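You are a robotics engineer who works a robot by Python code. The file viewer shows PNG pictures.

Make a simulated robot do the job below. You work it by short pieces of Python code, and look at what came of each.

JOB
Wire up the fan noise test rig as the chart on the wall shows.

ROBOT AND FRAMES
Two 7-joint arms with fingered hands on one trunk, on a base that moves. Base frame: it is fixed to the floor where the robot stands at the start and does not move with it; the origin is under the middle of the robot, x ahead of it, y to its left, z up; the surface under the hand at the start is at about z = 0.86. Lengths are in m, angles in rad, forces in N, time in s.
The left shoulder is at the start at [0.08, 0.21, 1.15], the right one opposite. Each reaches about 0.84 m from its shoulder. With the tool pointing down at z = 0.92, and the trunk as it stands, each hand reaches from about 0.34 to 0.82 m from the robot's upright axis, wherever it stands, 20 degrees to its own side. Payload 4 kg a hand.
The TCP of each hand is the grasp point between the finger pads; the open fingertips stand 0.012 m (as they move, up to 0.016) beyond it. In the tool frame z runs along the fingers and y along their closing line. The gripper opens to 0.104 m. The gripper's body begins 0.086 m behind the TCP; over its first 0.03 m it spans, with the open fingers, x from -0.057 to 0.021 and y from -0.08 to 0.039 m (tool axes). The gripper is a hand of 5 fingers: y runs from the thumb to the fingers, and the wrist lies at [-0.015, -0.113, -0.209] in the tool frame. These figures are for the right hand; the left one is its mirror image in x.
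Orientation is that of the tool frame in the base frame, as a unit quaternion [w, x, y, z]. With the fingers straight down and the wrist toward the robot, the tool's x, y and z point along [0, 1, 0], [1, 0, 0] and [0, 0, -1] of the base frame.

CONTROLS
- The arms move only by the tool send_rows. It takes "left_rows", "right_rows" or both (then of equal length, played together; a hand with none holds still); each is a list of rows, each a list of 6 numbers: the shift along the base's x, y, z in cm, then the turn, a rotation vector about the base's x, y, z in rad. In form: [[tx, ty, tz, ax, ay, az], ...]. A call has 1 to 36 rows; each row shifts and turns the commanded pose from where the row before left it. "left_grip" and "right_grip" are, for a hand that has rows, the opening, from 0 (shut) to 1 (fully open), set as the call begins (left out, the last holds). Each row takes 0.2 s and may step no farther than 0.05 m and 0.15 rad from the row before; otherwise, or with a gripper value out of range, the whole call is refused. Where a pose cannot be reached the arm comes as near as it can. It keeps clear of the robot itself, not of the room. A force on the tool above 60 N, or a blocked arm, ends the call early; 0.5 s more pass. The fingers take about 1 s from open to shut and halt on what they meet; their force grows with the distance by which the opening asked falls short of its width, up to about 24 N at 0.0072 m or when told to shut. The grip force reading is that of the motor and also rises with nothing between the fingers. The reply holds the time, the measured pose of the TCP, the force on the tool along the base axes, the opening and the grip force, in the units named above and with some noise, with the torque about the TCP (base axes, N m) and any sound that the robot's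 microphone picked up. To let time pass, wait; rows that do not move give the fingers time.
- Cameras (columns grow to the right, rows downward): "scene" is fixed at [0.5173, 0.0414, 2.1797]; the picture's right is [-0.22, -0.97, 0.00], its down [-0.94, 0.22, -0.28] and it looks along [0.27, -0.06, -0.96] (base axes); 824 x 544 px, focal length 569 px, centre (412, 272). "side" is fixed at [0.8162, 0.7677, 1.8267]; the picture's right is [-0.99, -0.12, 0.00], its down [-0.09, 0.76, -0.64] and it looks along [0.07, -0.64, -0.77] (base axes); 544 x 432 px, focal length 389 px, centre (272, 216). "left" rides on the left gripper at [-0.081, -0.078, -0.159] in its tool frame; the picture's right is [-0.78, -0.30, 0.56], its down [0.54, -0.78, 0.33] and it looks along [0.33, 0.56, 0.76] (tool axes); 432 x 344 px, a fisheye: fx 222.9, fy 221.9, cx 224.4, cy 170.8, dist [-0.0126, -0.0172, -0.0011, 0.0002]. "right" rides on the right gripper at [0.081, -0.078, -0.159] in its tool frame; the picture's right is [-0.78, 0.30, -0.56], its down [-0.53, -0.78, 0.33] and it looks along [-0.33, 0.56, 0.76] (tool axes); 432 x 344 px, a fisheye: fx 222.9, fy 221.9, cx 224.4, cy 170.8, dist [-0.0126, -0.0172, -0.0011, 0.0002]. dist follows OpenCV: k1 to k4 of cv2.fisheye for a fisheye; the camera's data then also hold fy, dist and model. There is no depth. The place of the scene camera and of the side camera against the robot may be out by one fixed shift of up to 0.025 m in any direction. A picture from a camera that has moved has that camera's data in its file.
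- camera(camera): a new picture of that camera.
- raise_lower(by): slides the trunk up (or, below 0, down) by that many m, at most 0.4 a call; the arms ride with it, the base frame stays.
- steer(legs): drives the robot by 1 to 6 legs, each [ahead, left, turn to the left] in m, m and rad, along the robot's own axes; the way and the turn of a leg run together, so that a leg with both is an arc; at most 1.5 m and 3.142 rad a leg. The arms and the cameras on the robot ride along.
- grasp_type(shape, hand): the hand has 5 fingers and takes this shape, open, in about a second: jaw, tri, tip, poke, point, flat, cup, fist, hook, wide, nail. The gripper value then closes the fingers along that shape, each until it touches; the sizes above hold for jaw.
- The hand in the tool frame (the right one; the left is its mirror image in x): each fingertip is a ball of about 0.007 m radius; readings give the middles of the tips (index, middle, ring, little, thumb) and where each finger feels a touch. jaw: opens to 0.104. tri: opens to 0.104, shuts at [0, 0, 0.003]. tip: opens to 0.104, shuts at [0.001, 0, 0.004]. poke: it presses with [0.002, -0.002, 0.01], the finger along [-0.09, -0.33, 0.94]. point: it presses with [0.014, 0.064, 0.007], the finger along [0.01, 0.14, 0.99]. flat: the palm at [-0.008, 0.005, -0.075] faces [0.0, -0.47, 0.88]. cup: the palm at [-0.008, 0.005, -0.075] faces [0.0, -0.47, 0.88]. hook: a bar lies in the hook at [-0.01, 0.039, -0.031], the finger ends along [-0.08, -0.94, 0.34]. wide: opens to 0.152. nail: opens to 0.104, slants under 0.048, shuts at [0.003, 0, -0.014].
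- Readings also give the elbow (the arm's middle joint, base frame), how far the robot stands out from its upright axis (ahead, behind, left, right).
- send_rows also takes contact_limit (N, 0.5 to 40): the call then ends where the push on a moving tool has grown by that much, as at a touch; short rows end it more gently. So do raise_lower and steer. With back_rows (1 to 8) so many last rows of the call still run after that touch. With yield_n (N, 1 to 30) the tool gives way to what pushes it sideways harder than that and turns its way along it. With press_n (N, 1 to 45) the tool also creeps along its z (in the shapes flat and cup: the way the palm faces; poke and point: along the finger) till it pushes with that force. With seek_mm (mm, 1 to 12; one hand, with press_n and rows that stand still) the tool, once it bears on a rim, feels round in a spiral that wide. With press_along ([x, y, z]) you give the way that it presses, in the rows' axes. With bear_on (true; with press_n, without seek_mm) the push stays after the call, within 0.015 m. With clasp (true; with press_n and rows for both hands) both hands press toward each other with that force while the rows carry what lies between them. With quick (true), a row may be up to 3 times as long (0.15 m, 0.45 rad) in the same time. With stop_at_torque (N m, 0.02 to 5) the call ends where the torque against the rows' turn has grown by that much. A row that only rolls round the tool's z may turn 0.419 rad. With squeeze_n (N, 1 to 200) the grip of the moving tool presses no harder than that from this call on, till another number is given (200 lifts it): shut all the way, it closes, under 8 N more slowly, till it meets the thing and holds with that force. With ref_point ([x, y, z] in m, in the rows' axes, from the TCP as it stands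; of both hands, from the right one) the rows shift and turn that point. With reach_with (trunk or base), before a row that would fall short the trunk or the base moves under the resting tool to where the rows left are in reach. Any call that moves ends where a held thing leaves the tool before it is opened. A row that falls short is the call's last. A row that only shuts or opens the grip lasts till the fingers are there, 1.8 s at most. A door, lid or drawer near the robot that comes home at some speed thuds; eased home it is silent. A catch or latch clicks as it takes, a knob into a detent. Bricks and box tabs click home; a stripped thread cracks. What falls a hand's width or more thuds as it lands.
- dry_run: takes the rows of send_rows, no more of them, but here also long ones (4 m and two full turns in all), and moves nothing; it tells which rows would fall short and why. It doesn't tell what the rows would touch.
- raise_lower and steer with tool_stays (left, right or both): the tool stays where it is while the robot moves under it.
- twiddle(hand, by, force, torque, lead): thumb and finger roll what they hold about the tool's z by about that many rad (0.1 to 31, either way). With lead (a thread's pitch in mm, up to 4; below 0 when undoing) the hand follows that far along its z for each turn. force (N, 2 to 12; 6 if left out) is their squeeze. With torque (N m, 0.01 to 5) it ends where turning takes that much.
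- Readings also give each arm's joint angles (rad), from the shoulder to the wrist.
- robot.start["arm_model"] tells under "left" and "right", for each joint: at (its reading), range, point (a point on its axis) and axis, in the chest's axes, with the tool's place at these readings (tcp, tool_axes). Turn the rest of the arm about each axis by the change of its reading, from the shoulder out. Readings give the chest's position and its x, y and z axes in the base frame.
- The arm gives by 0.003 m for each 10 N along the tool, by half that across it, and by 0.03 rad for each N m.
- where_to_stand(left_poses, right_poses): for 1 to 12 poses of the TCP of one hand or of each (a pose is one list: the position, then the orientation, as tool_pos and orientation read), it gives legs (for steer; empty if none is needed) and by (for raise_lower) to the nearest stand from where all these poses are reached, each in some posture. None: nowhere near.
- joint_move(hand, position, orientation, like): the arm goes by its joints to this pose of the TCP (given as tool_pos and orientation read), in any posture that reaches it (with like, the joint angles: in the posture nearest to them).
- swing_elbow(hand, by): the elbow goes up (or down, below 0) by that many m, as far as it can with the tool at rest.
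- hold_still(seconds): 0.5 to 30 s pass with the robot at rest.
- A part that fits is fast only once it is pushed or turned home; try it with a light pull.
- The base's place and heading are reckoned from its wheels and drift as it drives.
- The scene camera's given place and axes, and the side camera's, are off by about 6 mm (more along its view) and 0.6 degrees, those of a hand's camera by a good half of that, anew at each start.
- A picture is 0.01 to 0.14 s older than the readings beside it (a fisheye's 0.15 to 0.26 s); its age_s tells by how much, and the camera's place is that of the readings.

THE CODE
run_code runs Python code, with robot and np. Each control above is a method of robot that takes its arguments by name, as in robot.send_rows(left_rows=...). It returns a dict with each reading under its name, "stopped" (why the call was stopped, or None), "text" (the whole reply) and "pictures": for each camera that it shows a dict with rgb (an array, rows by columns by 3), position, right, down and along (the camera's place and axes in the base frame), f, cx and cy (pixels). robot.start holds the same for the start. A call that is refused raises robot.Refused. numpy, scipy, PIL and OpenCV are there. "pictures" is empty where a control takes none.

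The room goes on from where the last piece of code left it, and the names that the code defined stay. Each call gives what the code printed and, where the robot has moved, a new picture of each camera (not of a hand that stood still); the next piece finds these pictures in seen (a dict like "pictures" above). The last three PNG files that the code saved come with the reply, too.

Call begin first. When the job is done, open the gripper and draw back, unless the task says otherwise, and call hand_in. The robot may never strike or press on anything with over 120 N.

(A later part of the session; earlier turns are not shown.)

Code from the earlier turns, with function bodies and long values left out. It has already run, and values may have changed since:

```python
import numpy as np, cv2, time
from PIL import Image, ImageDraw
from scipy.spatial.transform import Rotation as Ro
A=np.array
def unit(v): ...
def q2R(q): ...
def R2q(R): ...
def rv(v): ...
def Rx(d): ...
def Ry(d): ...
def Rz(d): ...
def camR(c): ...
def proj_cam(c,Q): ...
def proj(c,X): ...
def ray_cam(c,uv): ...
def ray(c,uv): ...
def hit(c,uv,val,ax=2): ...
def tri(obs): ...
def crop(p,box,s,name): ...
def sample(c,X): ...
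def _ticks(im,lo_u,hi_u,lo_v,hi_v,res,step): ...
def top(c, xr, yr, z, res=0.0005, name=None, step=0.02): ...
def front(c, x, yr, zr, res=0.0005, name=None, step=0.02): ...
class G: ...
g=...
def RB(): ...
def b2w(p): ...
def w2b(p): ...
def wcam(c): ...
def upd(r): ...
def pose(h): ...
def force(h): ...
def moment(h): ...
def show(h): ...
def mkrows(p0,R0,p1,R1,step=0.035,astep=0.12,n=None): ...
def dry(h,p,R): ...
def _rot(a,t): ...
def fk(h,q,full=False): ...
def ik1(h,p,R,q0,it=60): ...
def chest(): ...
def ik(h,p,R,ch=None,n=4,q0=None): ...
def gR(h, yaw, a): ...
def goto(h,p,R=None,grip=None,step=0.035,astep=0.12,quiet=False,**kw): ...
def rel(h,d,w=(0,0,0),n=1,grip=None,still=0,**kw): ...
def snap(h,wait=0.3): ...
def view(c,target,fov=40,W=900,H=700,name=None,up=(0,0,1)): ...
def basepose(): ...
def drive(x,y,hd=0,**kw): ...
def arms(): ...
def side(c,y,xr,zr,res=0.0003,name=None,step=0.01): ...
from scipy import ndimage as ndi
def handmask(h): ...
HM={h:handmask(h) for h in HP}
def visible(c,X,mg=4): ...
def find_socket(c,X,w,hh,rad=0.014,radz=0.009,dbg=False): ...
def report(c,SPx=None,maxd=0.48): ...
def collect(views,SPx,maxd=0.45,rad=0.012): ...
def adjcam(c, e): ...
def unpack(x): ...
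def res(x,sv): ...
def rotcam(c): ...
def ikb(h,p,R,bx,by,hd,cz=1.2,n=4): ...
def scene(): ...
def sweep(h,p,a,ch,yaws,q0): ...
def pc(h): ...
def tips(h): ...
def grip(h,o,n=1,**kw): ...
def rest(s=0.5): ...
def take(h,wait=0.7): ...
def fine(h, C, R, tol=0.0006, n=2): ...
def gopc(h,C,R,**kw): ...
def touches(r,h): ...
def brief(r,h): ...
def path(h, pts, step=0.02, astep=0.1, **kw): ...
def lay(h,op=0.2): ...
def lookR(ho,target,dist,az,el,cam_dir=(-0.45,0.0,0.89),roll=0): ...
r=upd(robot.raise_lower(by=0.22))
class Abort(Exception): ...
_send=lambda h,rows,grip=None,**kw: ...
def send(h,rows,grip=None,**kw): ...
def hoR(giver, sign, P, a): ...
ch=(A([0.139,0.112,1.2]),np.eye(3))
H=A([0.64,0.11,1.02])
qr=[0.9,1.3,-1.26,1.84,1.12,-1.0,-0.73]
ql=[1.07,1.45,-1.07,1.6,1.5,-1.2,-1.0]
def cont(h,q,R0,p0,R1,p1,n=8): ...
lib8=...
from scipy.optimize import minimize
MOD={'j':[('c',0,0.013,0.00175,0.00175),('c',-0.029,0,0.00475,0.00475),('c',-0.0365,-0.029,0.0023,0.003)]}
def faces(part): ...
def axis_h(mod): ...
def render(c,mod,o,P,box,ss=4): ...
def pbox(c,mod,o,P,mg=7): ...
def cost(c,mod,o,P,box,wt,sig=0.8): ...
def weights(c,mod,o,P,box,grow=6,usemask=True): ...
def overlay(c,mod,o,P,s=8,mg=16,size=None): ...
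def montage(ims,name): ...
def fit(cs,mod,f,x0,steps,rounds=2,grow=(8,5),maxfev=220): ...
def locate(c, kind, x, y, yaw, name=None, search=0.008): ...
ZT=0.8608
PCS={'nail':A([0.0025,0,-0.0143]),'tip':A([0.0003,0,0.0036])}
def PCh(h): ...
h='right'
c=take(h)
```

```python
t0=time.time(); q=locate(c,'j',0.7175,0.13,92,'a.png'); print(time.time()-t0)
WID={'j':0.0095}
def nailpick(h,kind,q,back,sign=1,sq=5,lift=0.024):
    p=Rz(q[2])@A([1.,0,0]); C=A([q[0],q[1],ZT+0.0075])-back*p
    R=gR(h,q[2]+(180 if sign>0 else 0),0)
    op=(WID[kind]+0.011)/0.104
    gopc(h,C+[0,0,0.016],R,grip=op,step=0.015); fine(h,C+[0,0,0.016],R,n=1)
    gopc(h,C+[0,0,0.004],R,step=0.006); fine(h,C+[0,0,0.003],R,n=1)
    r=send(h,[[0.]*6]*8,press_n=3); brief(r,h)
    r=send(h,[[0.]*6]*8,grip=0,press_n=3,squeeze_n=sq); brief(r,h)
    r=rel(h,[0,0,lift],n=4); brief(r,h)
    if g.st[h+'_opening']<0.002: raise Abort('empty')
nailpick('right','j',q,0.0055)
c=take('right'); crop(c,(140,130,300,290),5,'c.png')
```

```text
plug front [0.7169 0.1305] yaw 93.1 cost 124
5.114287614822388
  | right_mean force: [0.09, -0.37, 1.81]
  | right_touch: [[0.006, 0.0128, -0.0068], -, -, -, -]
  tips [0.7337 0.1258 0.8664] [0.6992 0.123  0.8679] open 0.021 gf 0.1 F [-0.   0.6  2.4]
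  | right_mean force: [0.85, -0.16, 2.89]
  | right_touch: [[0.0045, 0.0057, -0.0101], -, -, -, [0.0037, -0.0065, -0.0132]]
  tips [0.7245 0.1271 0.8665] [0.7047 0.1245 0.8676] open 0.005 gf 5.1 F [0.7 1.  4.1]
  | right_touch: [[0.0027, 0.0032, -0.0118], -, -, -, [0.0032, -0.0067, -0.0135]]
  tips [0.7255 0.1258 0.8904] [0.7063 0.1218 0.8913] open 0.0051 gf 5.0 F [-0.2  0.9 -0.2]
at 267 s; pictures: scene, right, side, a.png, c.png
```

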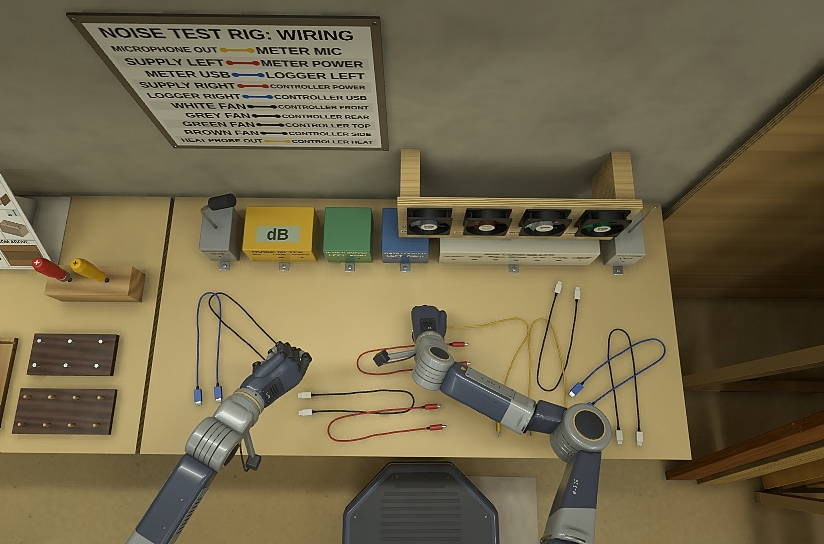

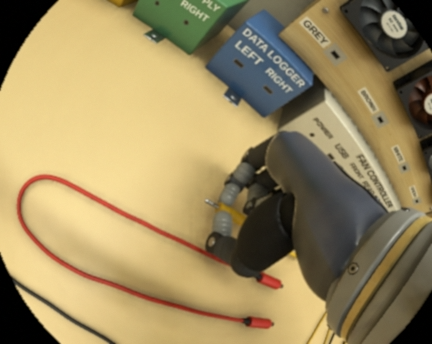

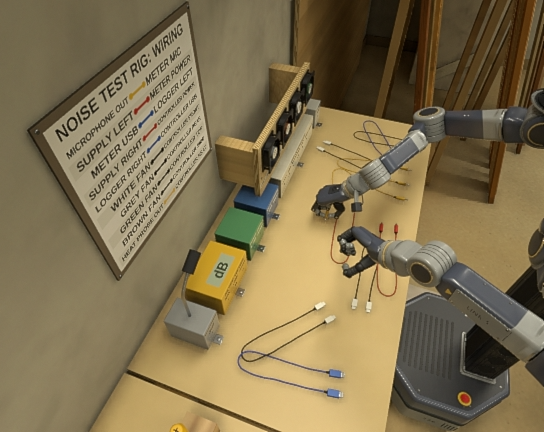

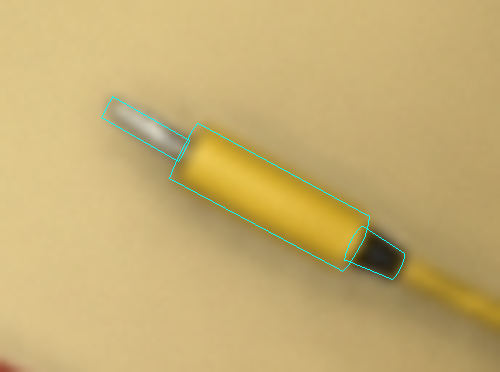

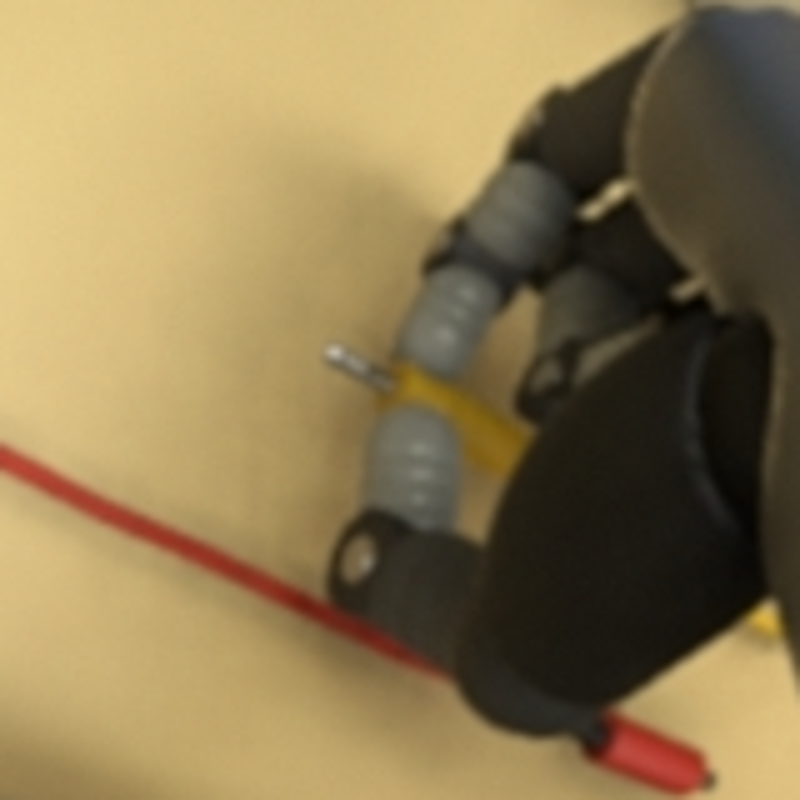

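```python
grip('right',0,2,squeeze_n=8)
Pho=Rx(-55); RG,RR=hoR('right',1,Pho,45); H=A([0.66,0.12,1.04])
print(dry('right',H-RG@PCh('right'),RG).split('\n')[0])
gopc('right',(0.70,0.12,0.96),gR('right',-90,0),step=0.012)
Rm=pose('right')[1]; w=Ro.from_matrix(RG@Rm.T).as_rotvec(); print(w)
r=path('right',[(A([0.68,0.12,1.02]),rv(w*0.4)@Rm),(H,RG)],step=0.012,astep=0.09); brief(r,'right'); arms()
upd(robot.grasp_type(shape='tip',hand='left')); grip('left',0.3,4)
n=Pho[:,2]; p=Pho[:,0]
Cl=H-0.017*p+0.002*n+0.05*n
print(dry('left',Cl-RR@PCh('left'),RR).split('\n')[0])
gopc('left',Cl+0.06*n,RR,step=0.025); gopc('left',Cl,RR,step=0.015); arms()
cl=take('left'); cr=take('right',0)
montage([Image.fromarray(cl['rgb']).crop((180,120,330,300)).resize((750,900),Image.BICUBIC),Image.fromarray(cr['rgb']).crop((130,120,280,300)).resize((750,900),Image.BICUBIC)],'a.png')
```

```text
every row is in reach
[ 1.6388  1.6537 -0.8576]
low elbow [ 0.3614 -0.1722  0.9493]
  | right_touch: [[0.0023, 0.0024, -0.0127], -, -, -, [0.0027, -0.0077, -0.0126]]
  tips [0.6609 0.1234 1.0353] [0.6605 0.1125 1.0484] open 0.0042 gf 8.1 F [-0.5 -0.1  0. ]
left tcp [0.631 0.403 1.071] elbow [0.218 0.614 1.23 ] q [1.508, 1.642, -1.531, 2.032, 1.581, -0.616, -0.951]
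right tcp [0.657 0.131 1.048] elbow [ 0.361 -0.172  0.949] q [0.394, 0.569, -0.578, 1.25, 1.82, -1.405, 1.747]
chest [0.139  0.1144 1.2107] base [0.1466 0.105  0.6121]
every row is in reach
low elbow [0.2562 0.5137 0.9886]
low elbow [0.2666 0.4924 0.9722]
left tcp [0.642 0.168 1.075] elbow [0.267 0.492 0.972] q [1.213, 0.663, -1.491, 1.876, 2.063, -0.494, -1.686]
right tcp [0.657 0.131 1.048] elbow [ 0.36  -0.173  0.948] q [0.394, 0.569, -0.578, 1.25, 1.82, -1.405, 1.756]
chest [0.1383 0.1134 1.2087] base [0.1466 0.105  0.6121]
at 284 s; pictures: scene, right, left, side, a.png
```

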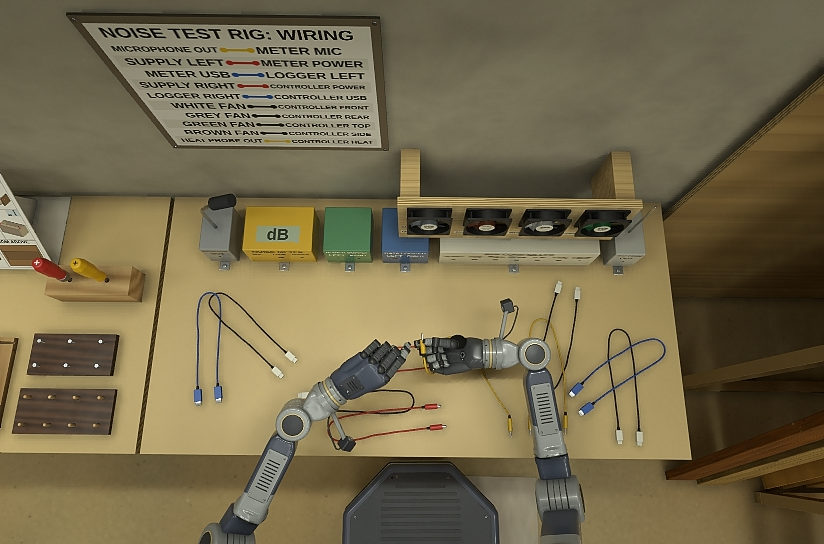

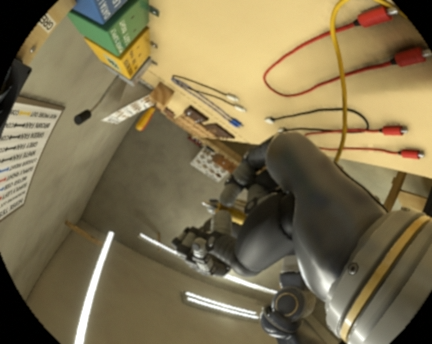

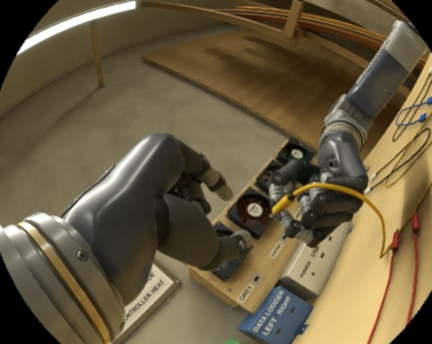

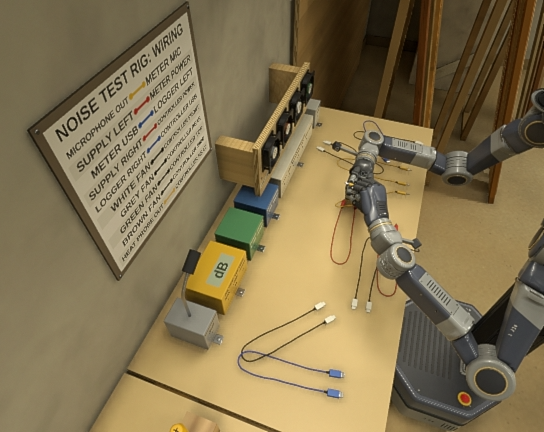

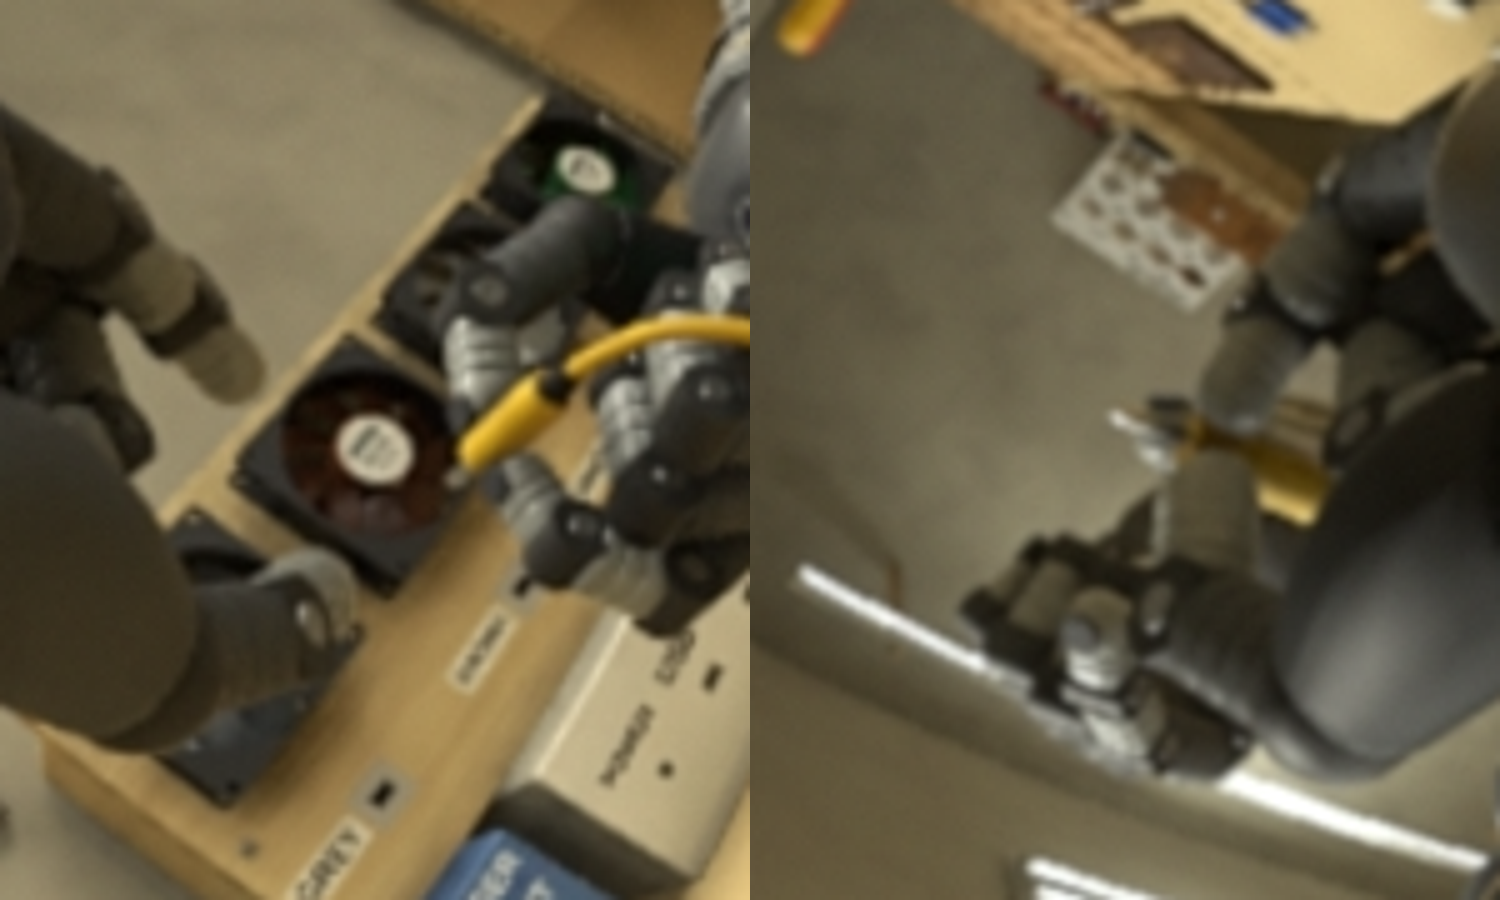

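```python
def fitair(cs,kind,o0,P0,free=(0,1,2,4,5),name='a.png',prior=None):
    mod=MOD[kind]; free=list(free)
    def f(x):
        d=np.zeros(6); d[free]=x
        return o0+P0@d[:3],P0@Rz(d[5])@Ry(d[4])@Rx(d[3])
    st=A([0.002,0.001,0.001,4,3,3])[free]
    x,s=fit(cs,mod,f,np.zeros(len(free)),st,rounds=3,grow=(5,3,3),maxfev=200)
    d=np.zeros(6); d[free]=x; print('air fit: shift mm',(d[:3]*1e3).round(1),'roll/pitch/yaw',d[3:].round(1),'cost %.0f'%s)
    o,P=f(x)
    if name: montage([overlay(c,mod,o,P,size=500) for c in cs],name)
    return o,P
pG,RGm=pose('right'); o0=pG+RGm@A([0.008,-0.002,-0.0118]); P0=RGm.copy()
gopc('left',Cl+0.05*n,RR,step=0.02); cl2=take('left')
montage([overlay(c,MOD['j'],o0,P0,size=500) for c in (cl,cl2,cr)],'b.png')
o,Pp=fitair([cl,cl2],'j',o0,P0)
montage([overlay(c,MOD['j'],o,Pp,size=500) for c in (cl,cl2,cr)],'a.png')
```

```text
low elbow [0.261  0.5083 0.9846]
air fit: shift mm [-2.5  0.9  3. ] roll/pitch/yaw [ 0.  -9.2 -5. ] cost 1977
at 286 s; pictures: scene, left, side, b.png, a.png
```

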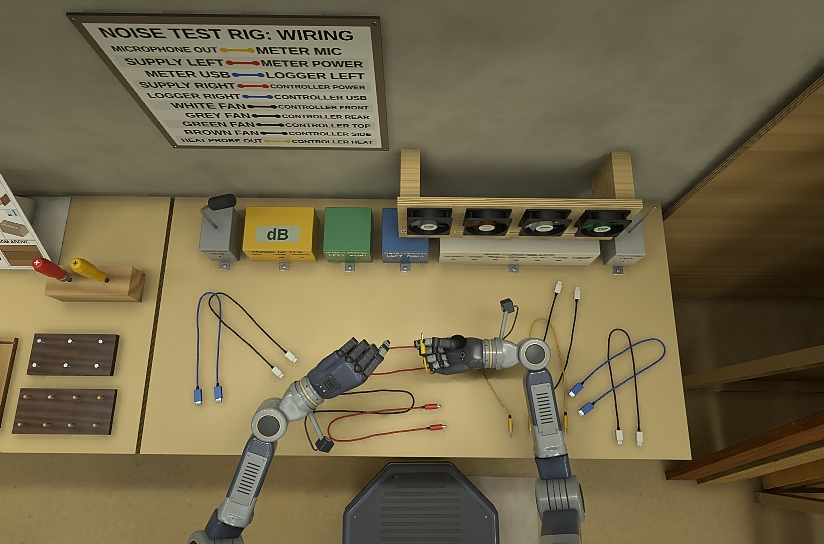

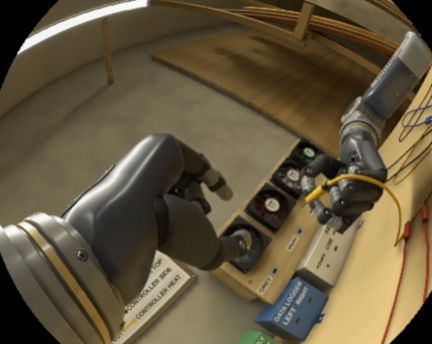

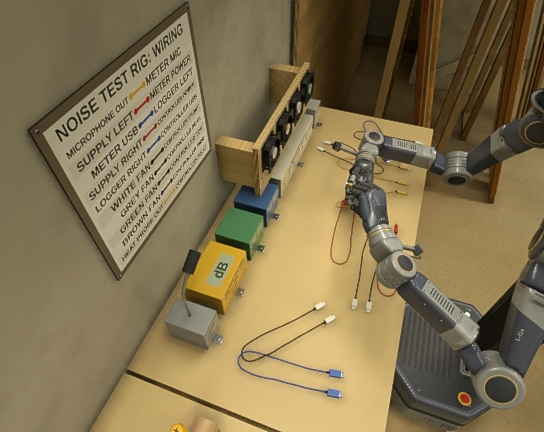

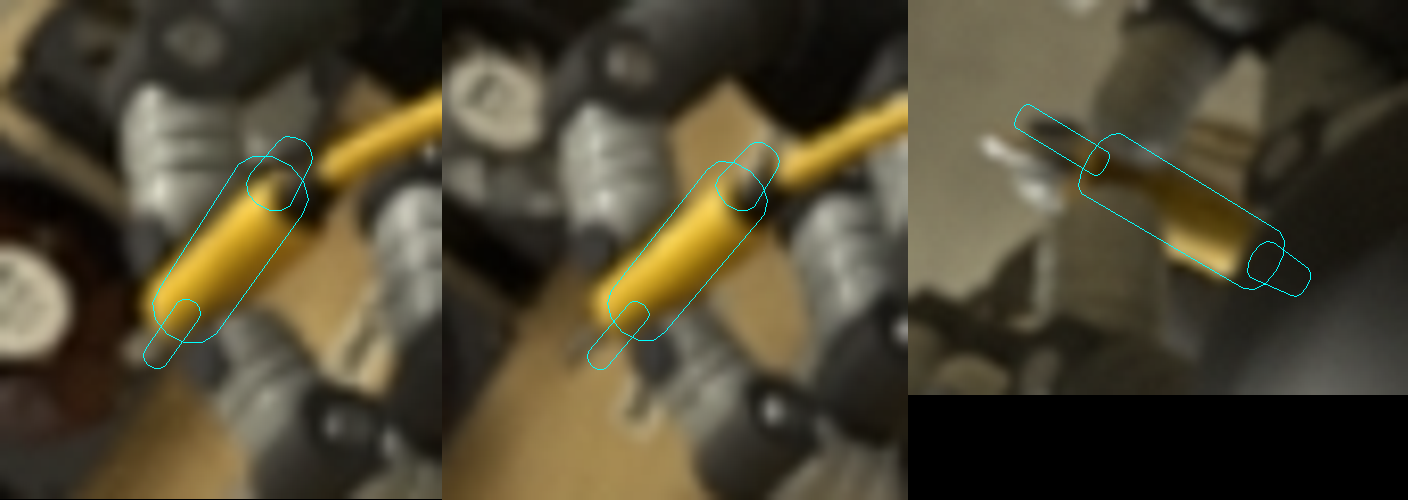

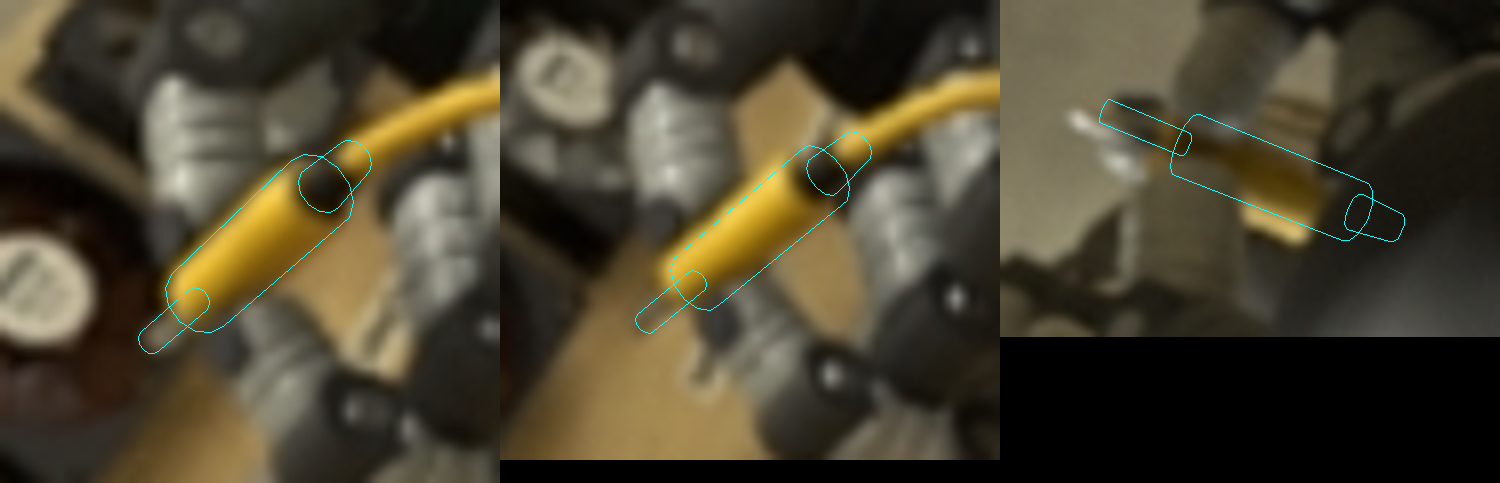

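```python
lib9 = r'''
def cost2(c,mod,o,P,box,wt,sig=0.8,sb=1.6):
    im=ndi.gaussian_filter(render(c,mod,o,P,box),(sig,sig,0)); m=np.clip(im[...,0::4].sum(2),0,1)
    u0,v0,u1,v1=box; Y=c['rgb'][v0:v1,u0:u1].astype(np.float32)
    Y=Y@A([[.4,.9,.5],[.4,-.9,.5],[.4,0,-1.]],np.float32)
    wo=((1-m)**8+1e-6).astype(np.float32)
    if 'occ' in c: wo=wo*(1.0001-(c['occ'][v0:v1,u0:u1]>0))
    G=lambda a: ndi.gaussian_filter(a,(sb,sb,0)[:a.ndim])+0.02*ndi.gaussian_filter(a,(4,4,0)[:a.ndim])
    bg=G(Y*wo[...,None])/G(wo)[...,None]
    w=wt.reshape(-1,1); X=im.reshape(-1,im.shape[2])*w; T=(Y-(1-m)[...,None]*bg).reshape(-1,3)*w
    lam=np.tile([1e-3,.2,.2,.2],len(mod))
    B=np.linalg.solve(X.T@X+np.diag(lam),X.T@T); e2=((T-X@B)**2).sum(1)
    return ((2*400*(np.sqrt(1+e2/400)-1)).sum()+(lam[:,None]*B**2).sum())/wt.sum()
def fit2(cs,mod,f,x0,steps,rounds=3,grow=4,maxfev=120,prior=None):
    x=A(x0,float); steps=A(steps,float)
    for k in range(rounds):
        md=mod(x) if callable(mod) else mod
        o,P=f(x); bs=[pbox(c,md,o,P,grow+4) for c in cs]; ws=[weights(c,md,o,P,b,grow) for c,b in zip(cs,bs)]
        def F(z):
            xx=x+z*steps; o,P=f(xx); md=mod(xx) if callable(mod) else mod
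            return sum(cost2(c,md,o,P,b,w) for c,b,w in zip(cs,bs,ws))+(prior(xx) if prior else 0)
        n=len(x); s=minimize(F,np.zeros(n),method='Nelder-Mead',options=dict(initial_simplex=np.vstack([np.zeros(n),np.eye(n)*(1,-0.7,0.4)[k%3]]),xatol=0.05,fatol=0.1,maxfev=maxfev+20*n))
        x=x+s.x*steps
    return x,s.fun
def withcable(mod): 
    x=mod[-1][1]; return mod+[('c',x-0.006,x,0.0017,0.0017)]
def fitair(cs,kind,o0,P0,free=(0,1,2,4,5),name='a.png',piv=-0.012,sx=None):
    mod=withcable(MOD[kind]); free=list(free); pv=A([piv,0,0])
    def f(x):
        d=np.zeros(6); d[free]=x; P=P0@Rz(d[5])@Ry(d[4])@Rx(d[3])
        return o0+P0@(d[:3]+pv)-P@pv,P
    st=A([0.002,0.001,0.001,5,4,4])[free]
    x,s=fit2(cs,mod,f,np.zeros(len(free)),st,prior=(lambda x:3*(x[0]/sx)**2) if sx else None)
    d=np.zeros(6); d[free]=x; print('air fit: shift mm',(d[:3]*1e3).round(1),'roll/pitch/yaw',d[3:].round(1),'cost %.0f'%s)
    o,P=f(x)
    if name: montage([overlay(c,MOD[kind],o,P,size=450,mg=10) for c in cs],name)
    return o,P
'''
open('lib9.py','w').write(lib9); exec(lib9)
t0=time.time()
o,Pp=fitair([cl,cl2],'j',o0,P0); print(time.time()-t0)
montage([overlay(c,MOD['j'],o,Pp,size=500,mg=10) for c in (cl,cl2,cr)],'a.png')
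```

```text
air fit: shift mm [-0.4  1.2  0.2] roll/pitch/yaw [ 0.  -7.2 -6.2] cost 452
8.718252897262573
at 286 s; pictures: a.png
```

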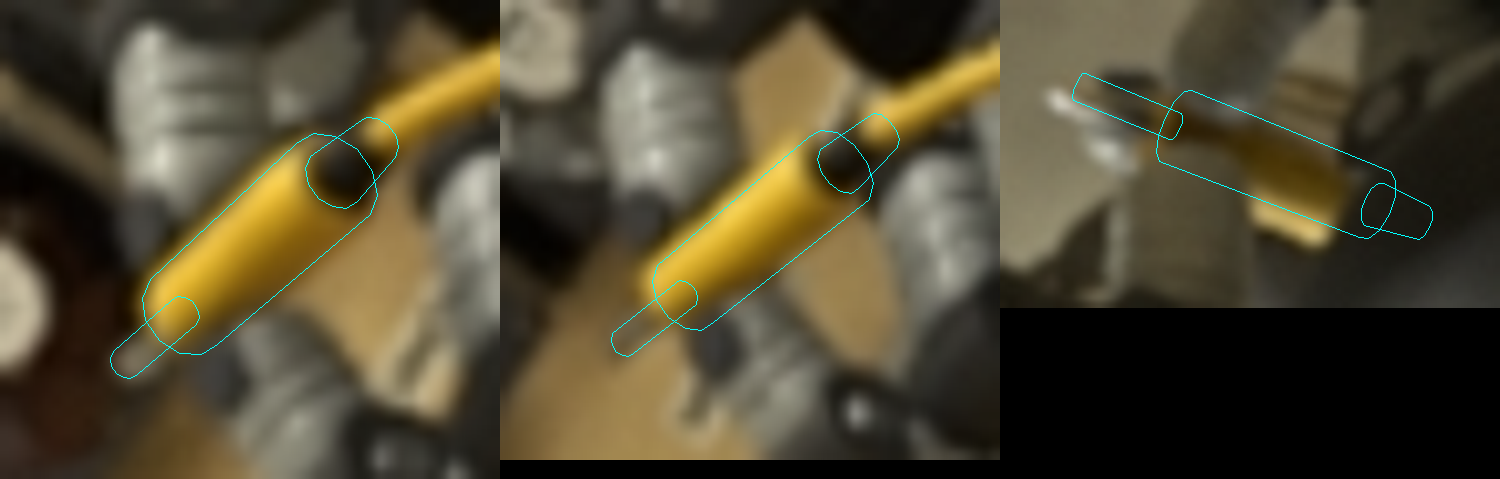

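```python
RR=Pp@gR('left',0,45); n=Pp[:,2]; p=Pp[:,0]
Cg=o-0.0215*p
gopc('left',Cg+0.022*n,RR,step=0.02,grip=0.24); fine('left',Cg+0.022*n,RR,n=1)
cl3=take('left',0); o,Pp2=fitair([cl3],'j',o,Pp,free=(1,2),name='b.png')
Cg=o-0.0215*p
gopc('left',Cg,RR,step=0.006); fine('left',Cg,RR)
cl4=take('left',0); cr4=take('right',0)
def touchavg(h,n=4):
    T=[];F=[]
    for i in range(n):
        r=rest(0.5); t=r.get(h+'_touch'); F.append(A(r[h+'_fingertips'])[[0,4]])
        if t and t[0] is not None and t[4] is not None and not isinstance(t[0],str) and not isinstance(t[4],str): T.append([t[0],t[4]])
    return (np.mean(T,0) if T else None),np.mean(F,0),t
r=grip('left',0,8,squeeze_n=2.5); brief(r,'left'); brief(r,'right'); print(r.get('left_touch'))
print(touchavg('left'))
cl5=take('left',0); cr5=take('right',0)
def zoom(c,box,s): return Image.fromarray(c['rgb']).crop(box).resize((int((box[2]-box[0])*s),int((box[3]-box[1])*s)),Image.BICUBIC)
montage([zoom(cl4,(200,170,280,260),5),zoom(cl5,(200,170,280,260),5),zoom(cr4,(185,170,265,260),5),zoom(cr5,(185,170,265,260),5)],'a.png')
```

```text
low elbow [0.242  0.4325 0.9339]
air fit: shift mm [ 0.  -1.6 -1.9] roll/pitch/yaw [0. 0. 0.] cost 259
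low elbow [0.241  0.4156 0.9256]
  | left_mean force: [-2.2, 0.65, 0.34]
  | left_touch: [[-0.0001, 0.0045, 0.0032], -, -, -, [0.001, -0.0086, 0.0053]]
  tips [0.6443 0.1113 1.0481] [0.6452 0.1249 1.0321] open 0.0038 gf 2.2 F [-1.4  0.4 -0.3]
  | right_mean force: [2.07, -0.75, -0.48]
  | right_touch: [[0.0022, 0.0048, -0.0114], -, -, -, [0.0033, -0.0069, -0.0113]]
  tips [0.6623 0.1243 1.0345] [0.6608 0.1121 1.0481] open 0.0026 gf 7.4 F [ 1.5  1.3 -0.5]
[[-0.0001, 0.0045, 0.0032], None, None, None, [0.001, -0.0086, 0.0053]]
(array([[-0.0001,  0.0048,  0.0042],
       [ 0.0012, -0.0083,  0.0051]]), array([[-0.001 ,  0.0091,  0.0047],
       [-0.0003, -0.0118,  0.0026]]), [[0.0001, 0.0039, 0.0042], None, None, None, [0.0006, -0.0088, 0.0057]])
at 297 s; pictures: scene, left, side, b.png, a.png
```

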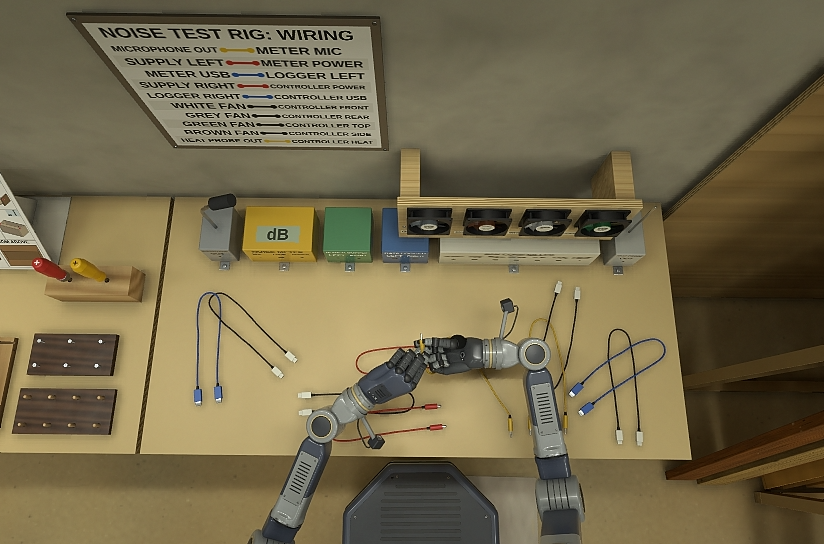

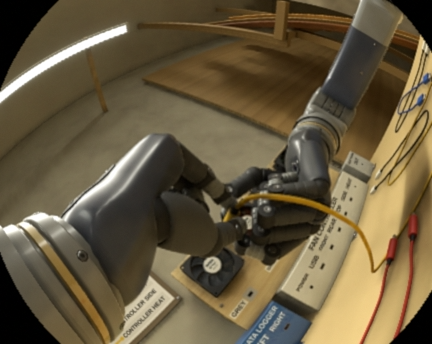

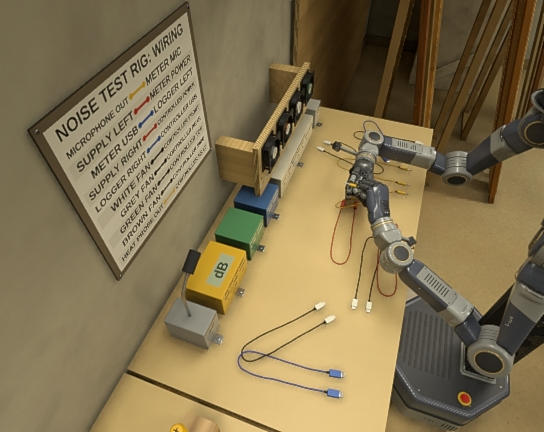

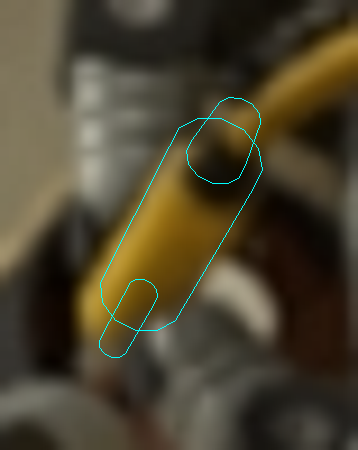

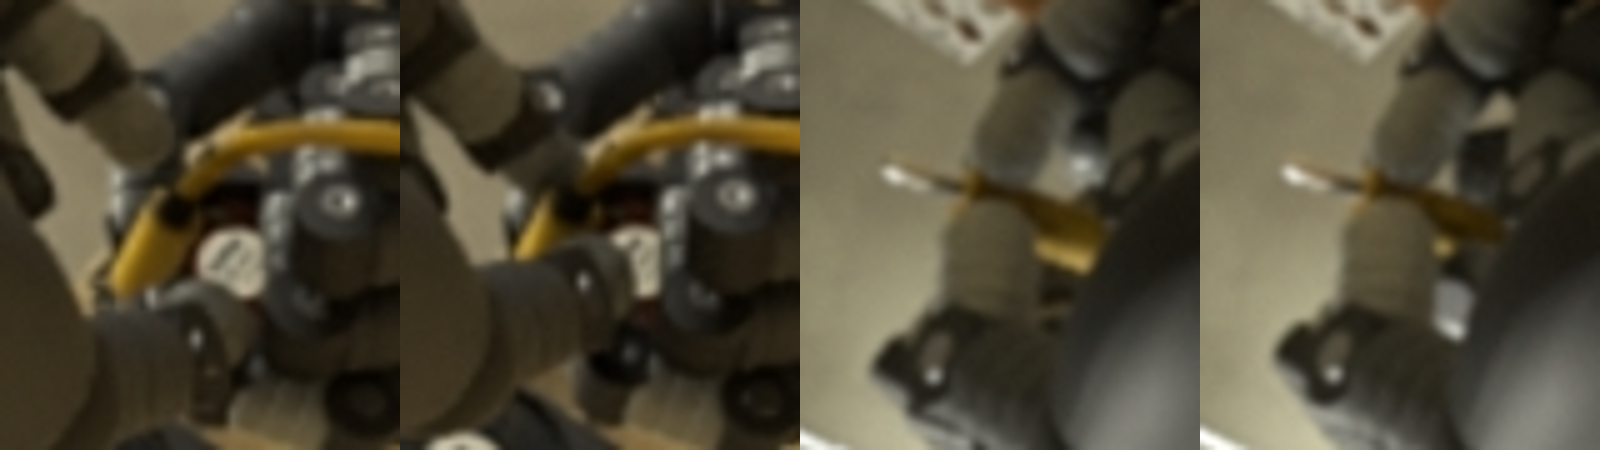

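```python
r=grip('left',0,4,squeeze_n=10); brief(r,'left')
r=grip('right',0.22,4); brief(r,'left')
r=rel('right',-0.03*n+0.01*p,n=4); brief(r,'left')
r=grip('left',0,4,squeeze_n=20); brief(r,'left')
print(touchavg('left')[:2])
r=rel('right',-0.04*n+0.0*p,n=3)
cr6=take('right'); cl6=take('left',0)
montage([zoom(cl6,(190,160,280,260),6),zoom(cr6,(150,150,290,280),5)],'a.png')
```

```text
| left_mean force: [-1.01, -0.01, 0.47]
  | left_touch: [[0.0005, 0.0051, 0.0038], -, -, -, [0.0, -0.0055, 0.0035]]
  tips [0.6446 0.1113 1.0487] [0.6445 0.1243 1.0318] open 0.002 gf 4.7 F [-1.5 -0.5 -0.1]
  | left_mean force: [-0.5, 0.07, 0.01]
  | left_touch: [[-0.0001, 0.0045, 0.0037], -, -, -, [-0.0003, -0.0059, 0.0027]]
  tips [0.6448 0.1114 1.0485] [0.6447 0.1244 1.0317] open 0.002 gf 4.2 F [-0.2 -0.6  0.3]
  | left_touch: [[-0.0005, 0.0047, 0.0036], -, -, -, [-0.0002, -0.0054, 0.003]]
  tips [0.6448 0.1111 1.0484] [0.6448 0.1241 1.0316] open 0.002 gf 3.7 F [ 0.4 -0.2 -0.6]
  | left_mean force: [0.11, -0.47, 0.14]
  | left_touch: [[0.0003, 0.004, 0.0027], -, -, -, [-0.0014, -0.0061, 0.0022]]
  tips [0.6444 0.1122 1.0472] [0.6447 0.1243 1.0317] open 0.0028 gf 8.7 F [ 0.9 -0.3  1.2]
(array([[ 0.    ,  0.0041,  0.0032],
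       [-0.0011, -0.006 ,  0.0022]]), array([[-0.001 ,  0.0079,  0.0043],
       [-0.0013, -0.0116,  0.0024]]))
at 306 s; pictures: scene, right, side, a.png
```

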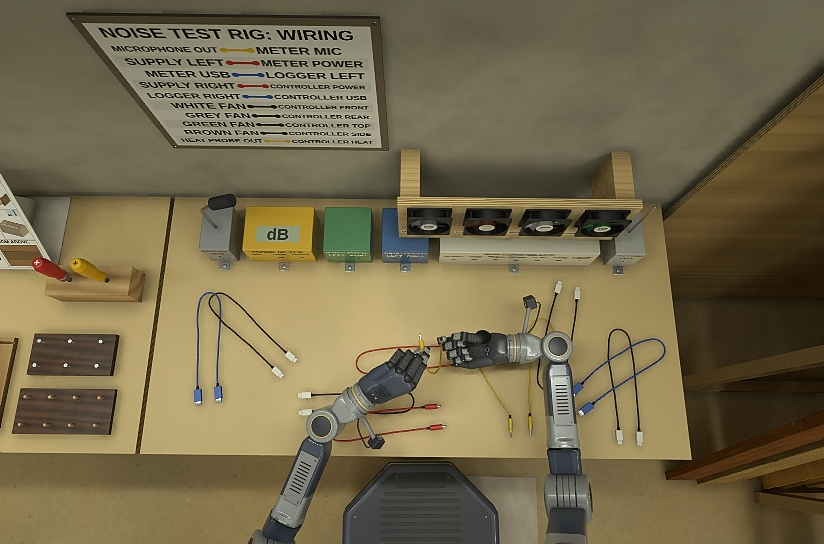

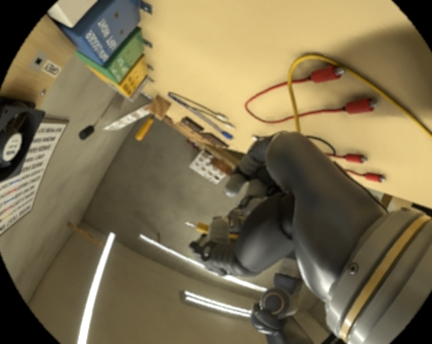

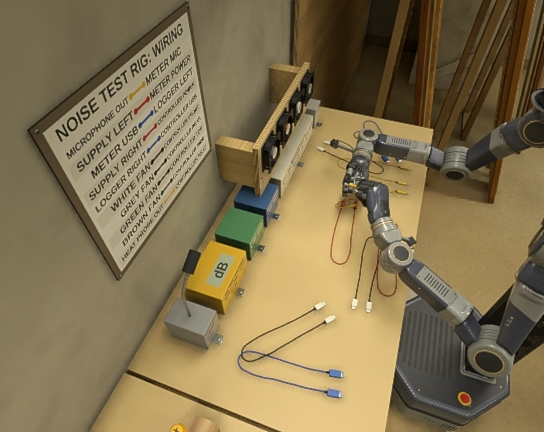

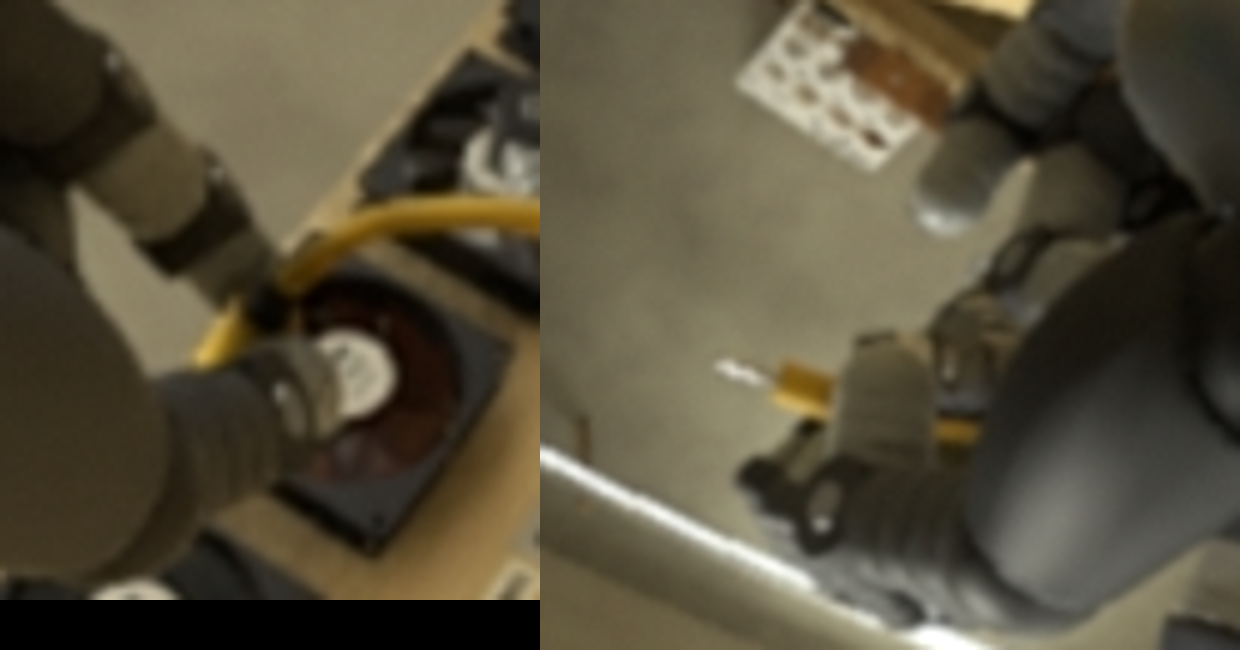

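```python
def tocam_tool(c,h):
    # the camera expressed in hand h's tool frame
    p,R=pose(h); d=dict(c); d['position']=R.T@(c['position']-p)
    for k in ('right','down','along'): d[k]=R.T@c[k]
    return d
rel('right',A([-0.07,0,0])-0.0*n,n=4)
v1=tocam_tool(take('right'),'left'); show('left')
Cn=pc('left'); gopc('left',Cn+[0,0.02,0.0],gR('left',0,45),astep=0.09)
v2=tocam_tool(take('right'),'left'); v3=tocam_tool(take('left',0),'left'); show('left')
Pt=gR('left',0,45).T; ot=PCh('left')+A([0,-0.002,0])+0.0215*Pt[:,0]
montage([overlay(c,MOD['j'],ot,Pt,size=450,mg=14) for c in (v1,v2,v3)],'b.png')
```

```text
left t=307.6 p [0.6424 0.1206 1.0409] F [ 0.5 -0.3  0.4] M [-0.04 -0.01  0.01] open 0.003 gf 9.6 stop: None
left t=311.4 p [0.6428 0.1369 1.0425] F [ 0.8  0.4 -1.1] M [-0.   -0.02 -0.01] open 0.0025 gf 8.3 stop: None
at 311 s; pictures: scene, right, left, side, b.png
```

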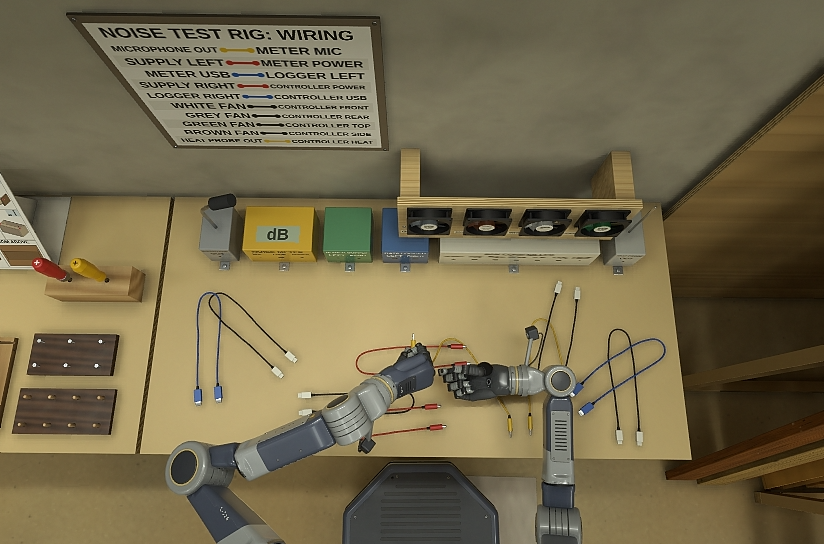

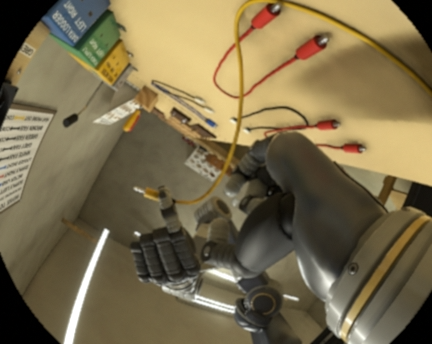

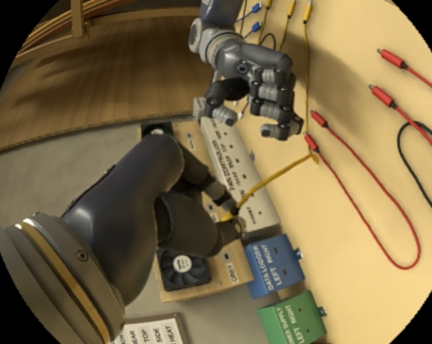

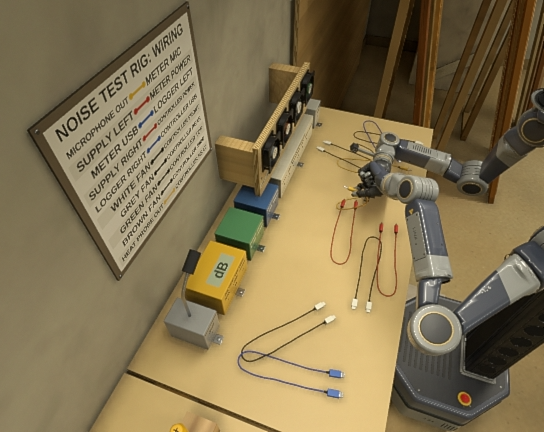

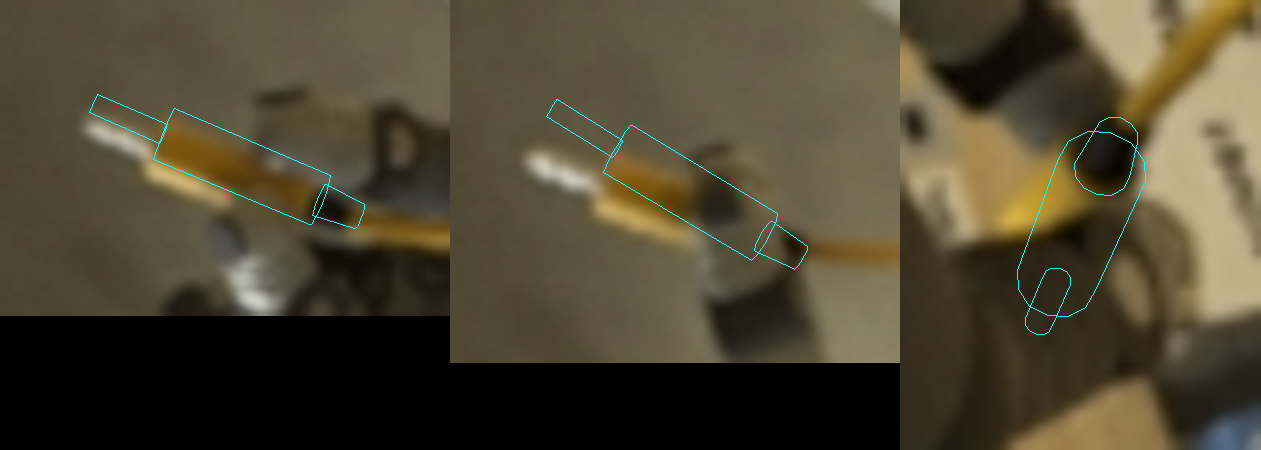

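```python
for i in range(3):
    r=grip('left',0,5,squeeze_n=200); brief(r,'left')
v4=tocam_tool(take('right'),'left'); v5=tocam_tool(take('left',0),'left')
o2,P2=fitair([v2],'j',ot+0.004*Pt[:,2],Pt@Ry(-10),free=(0,2,4),name=None)
o4,P4=fitair([v4],'j',o2,P2,free=(0,2,4),name=None)
montage([overlay(v2,MOD['j'],o2,P2,size=450,mg=14),overlay(v4,MOD['j'],o4,P4,size=450,mg=14),overlay(v5,MOD['j'],o4,P4,size=450,mg=14)],'b.png')
```

```text
| left_mean force: [-0.06, 0.04, 0.06]
  | left_touch: [[-0.0014, 0.0033, 0.0024], -, -, -, [-0.0008, -0.0052, 0.0018]]
  tips [0.6446 0.1296 1.0373] [0.6433 0.1468 1.0387] open 0.0023 gf 10.6 F [-0.9 -0.8  0. ]
  | left_mean force: [0.33, 0.1, 0.0]
  | left_touch: [[-0.0009, 0.0031, 0.0028], -, -, -, [-0.0011, -0.0056, 0.002]]
  tips [0.6445 0.1297 1.0373] [0.6433 0.1469 1.0387] open 0.0023 gf 11.1 F [ 0.7 -0.4  0.5]
  | left_mean force: [-0.15, 0.05, -0.13]
  | left_touch: [[-0.0012, 0.0046, 0.003], -, -, -, [-0.001, -0.005, 0.002]]
  tips [0.6445 0.1297 1.0373] [0.6433 0.1469 1.0387] open 0.0023 gf 10.6 F [-1.   0.6  0.3]
air fit: shift mm [ -6.1   0.  -22. ] roll/pitch/yaw [ 0.  62.7  0. ] cost 24
air fit: shift mm [ 0.9  0.  -0.2] roll/pitch/yaw [ 0. -2.  0.] cost 24
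at 315 s; pictures: scene, side, b.png
```

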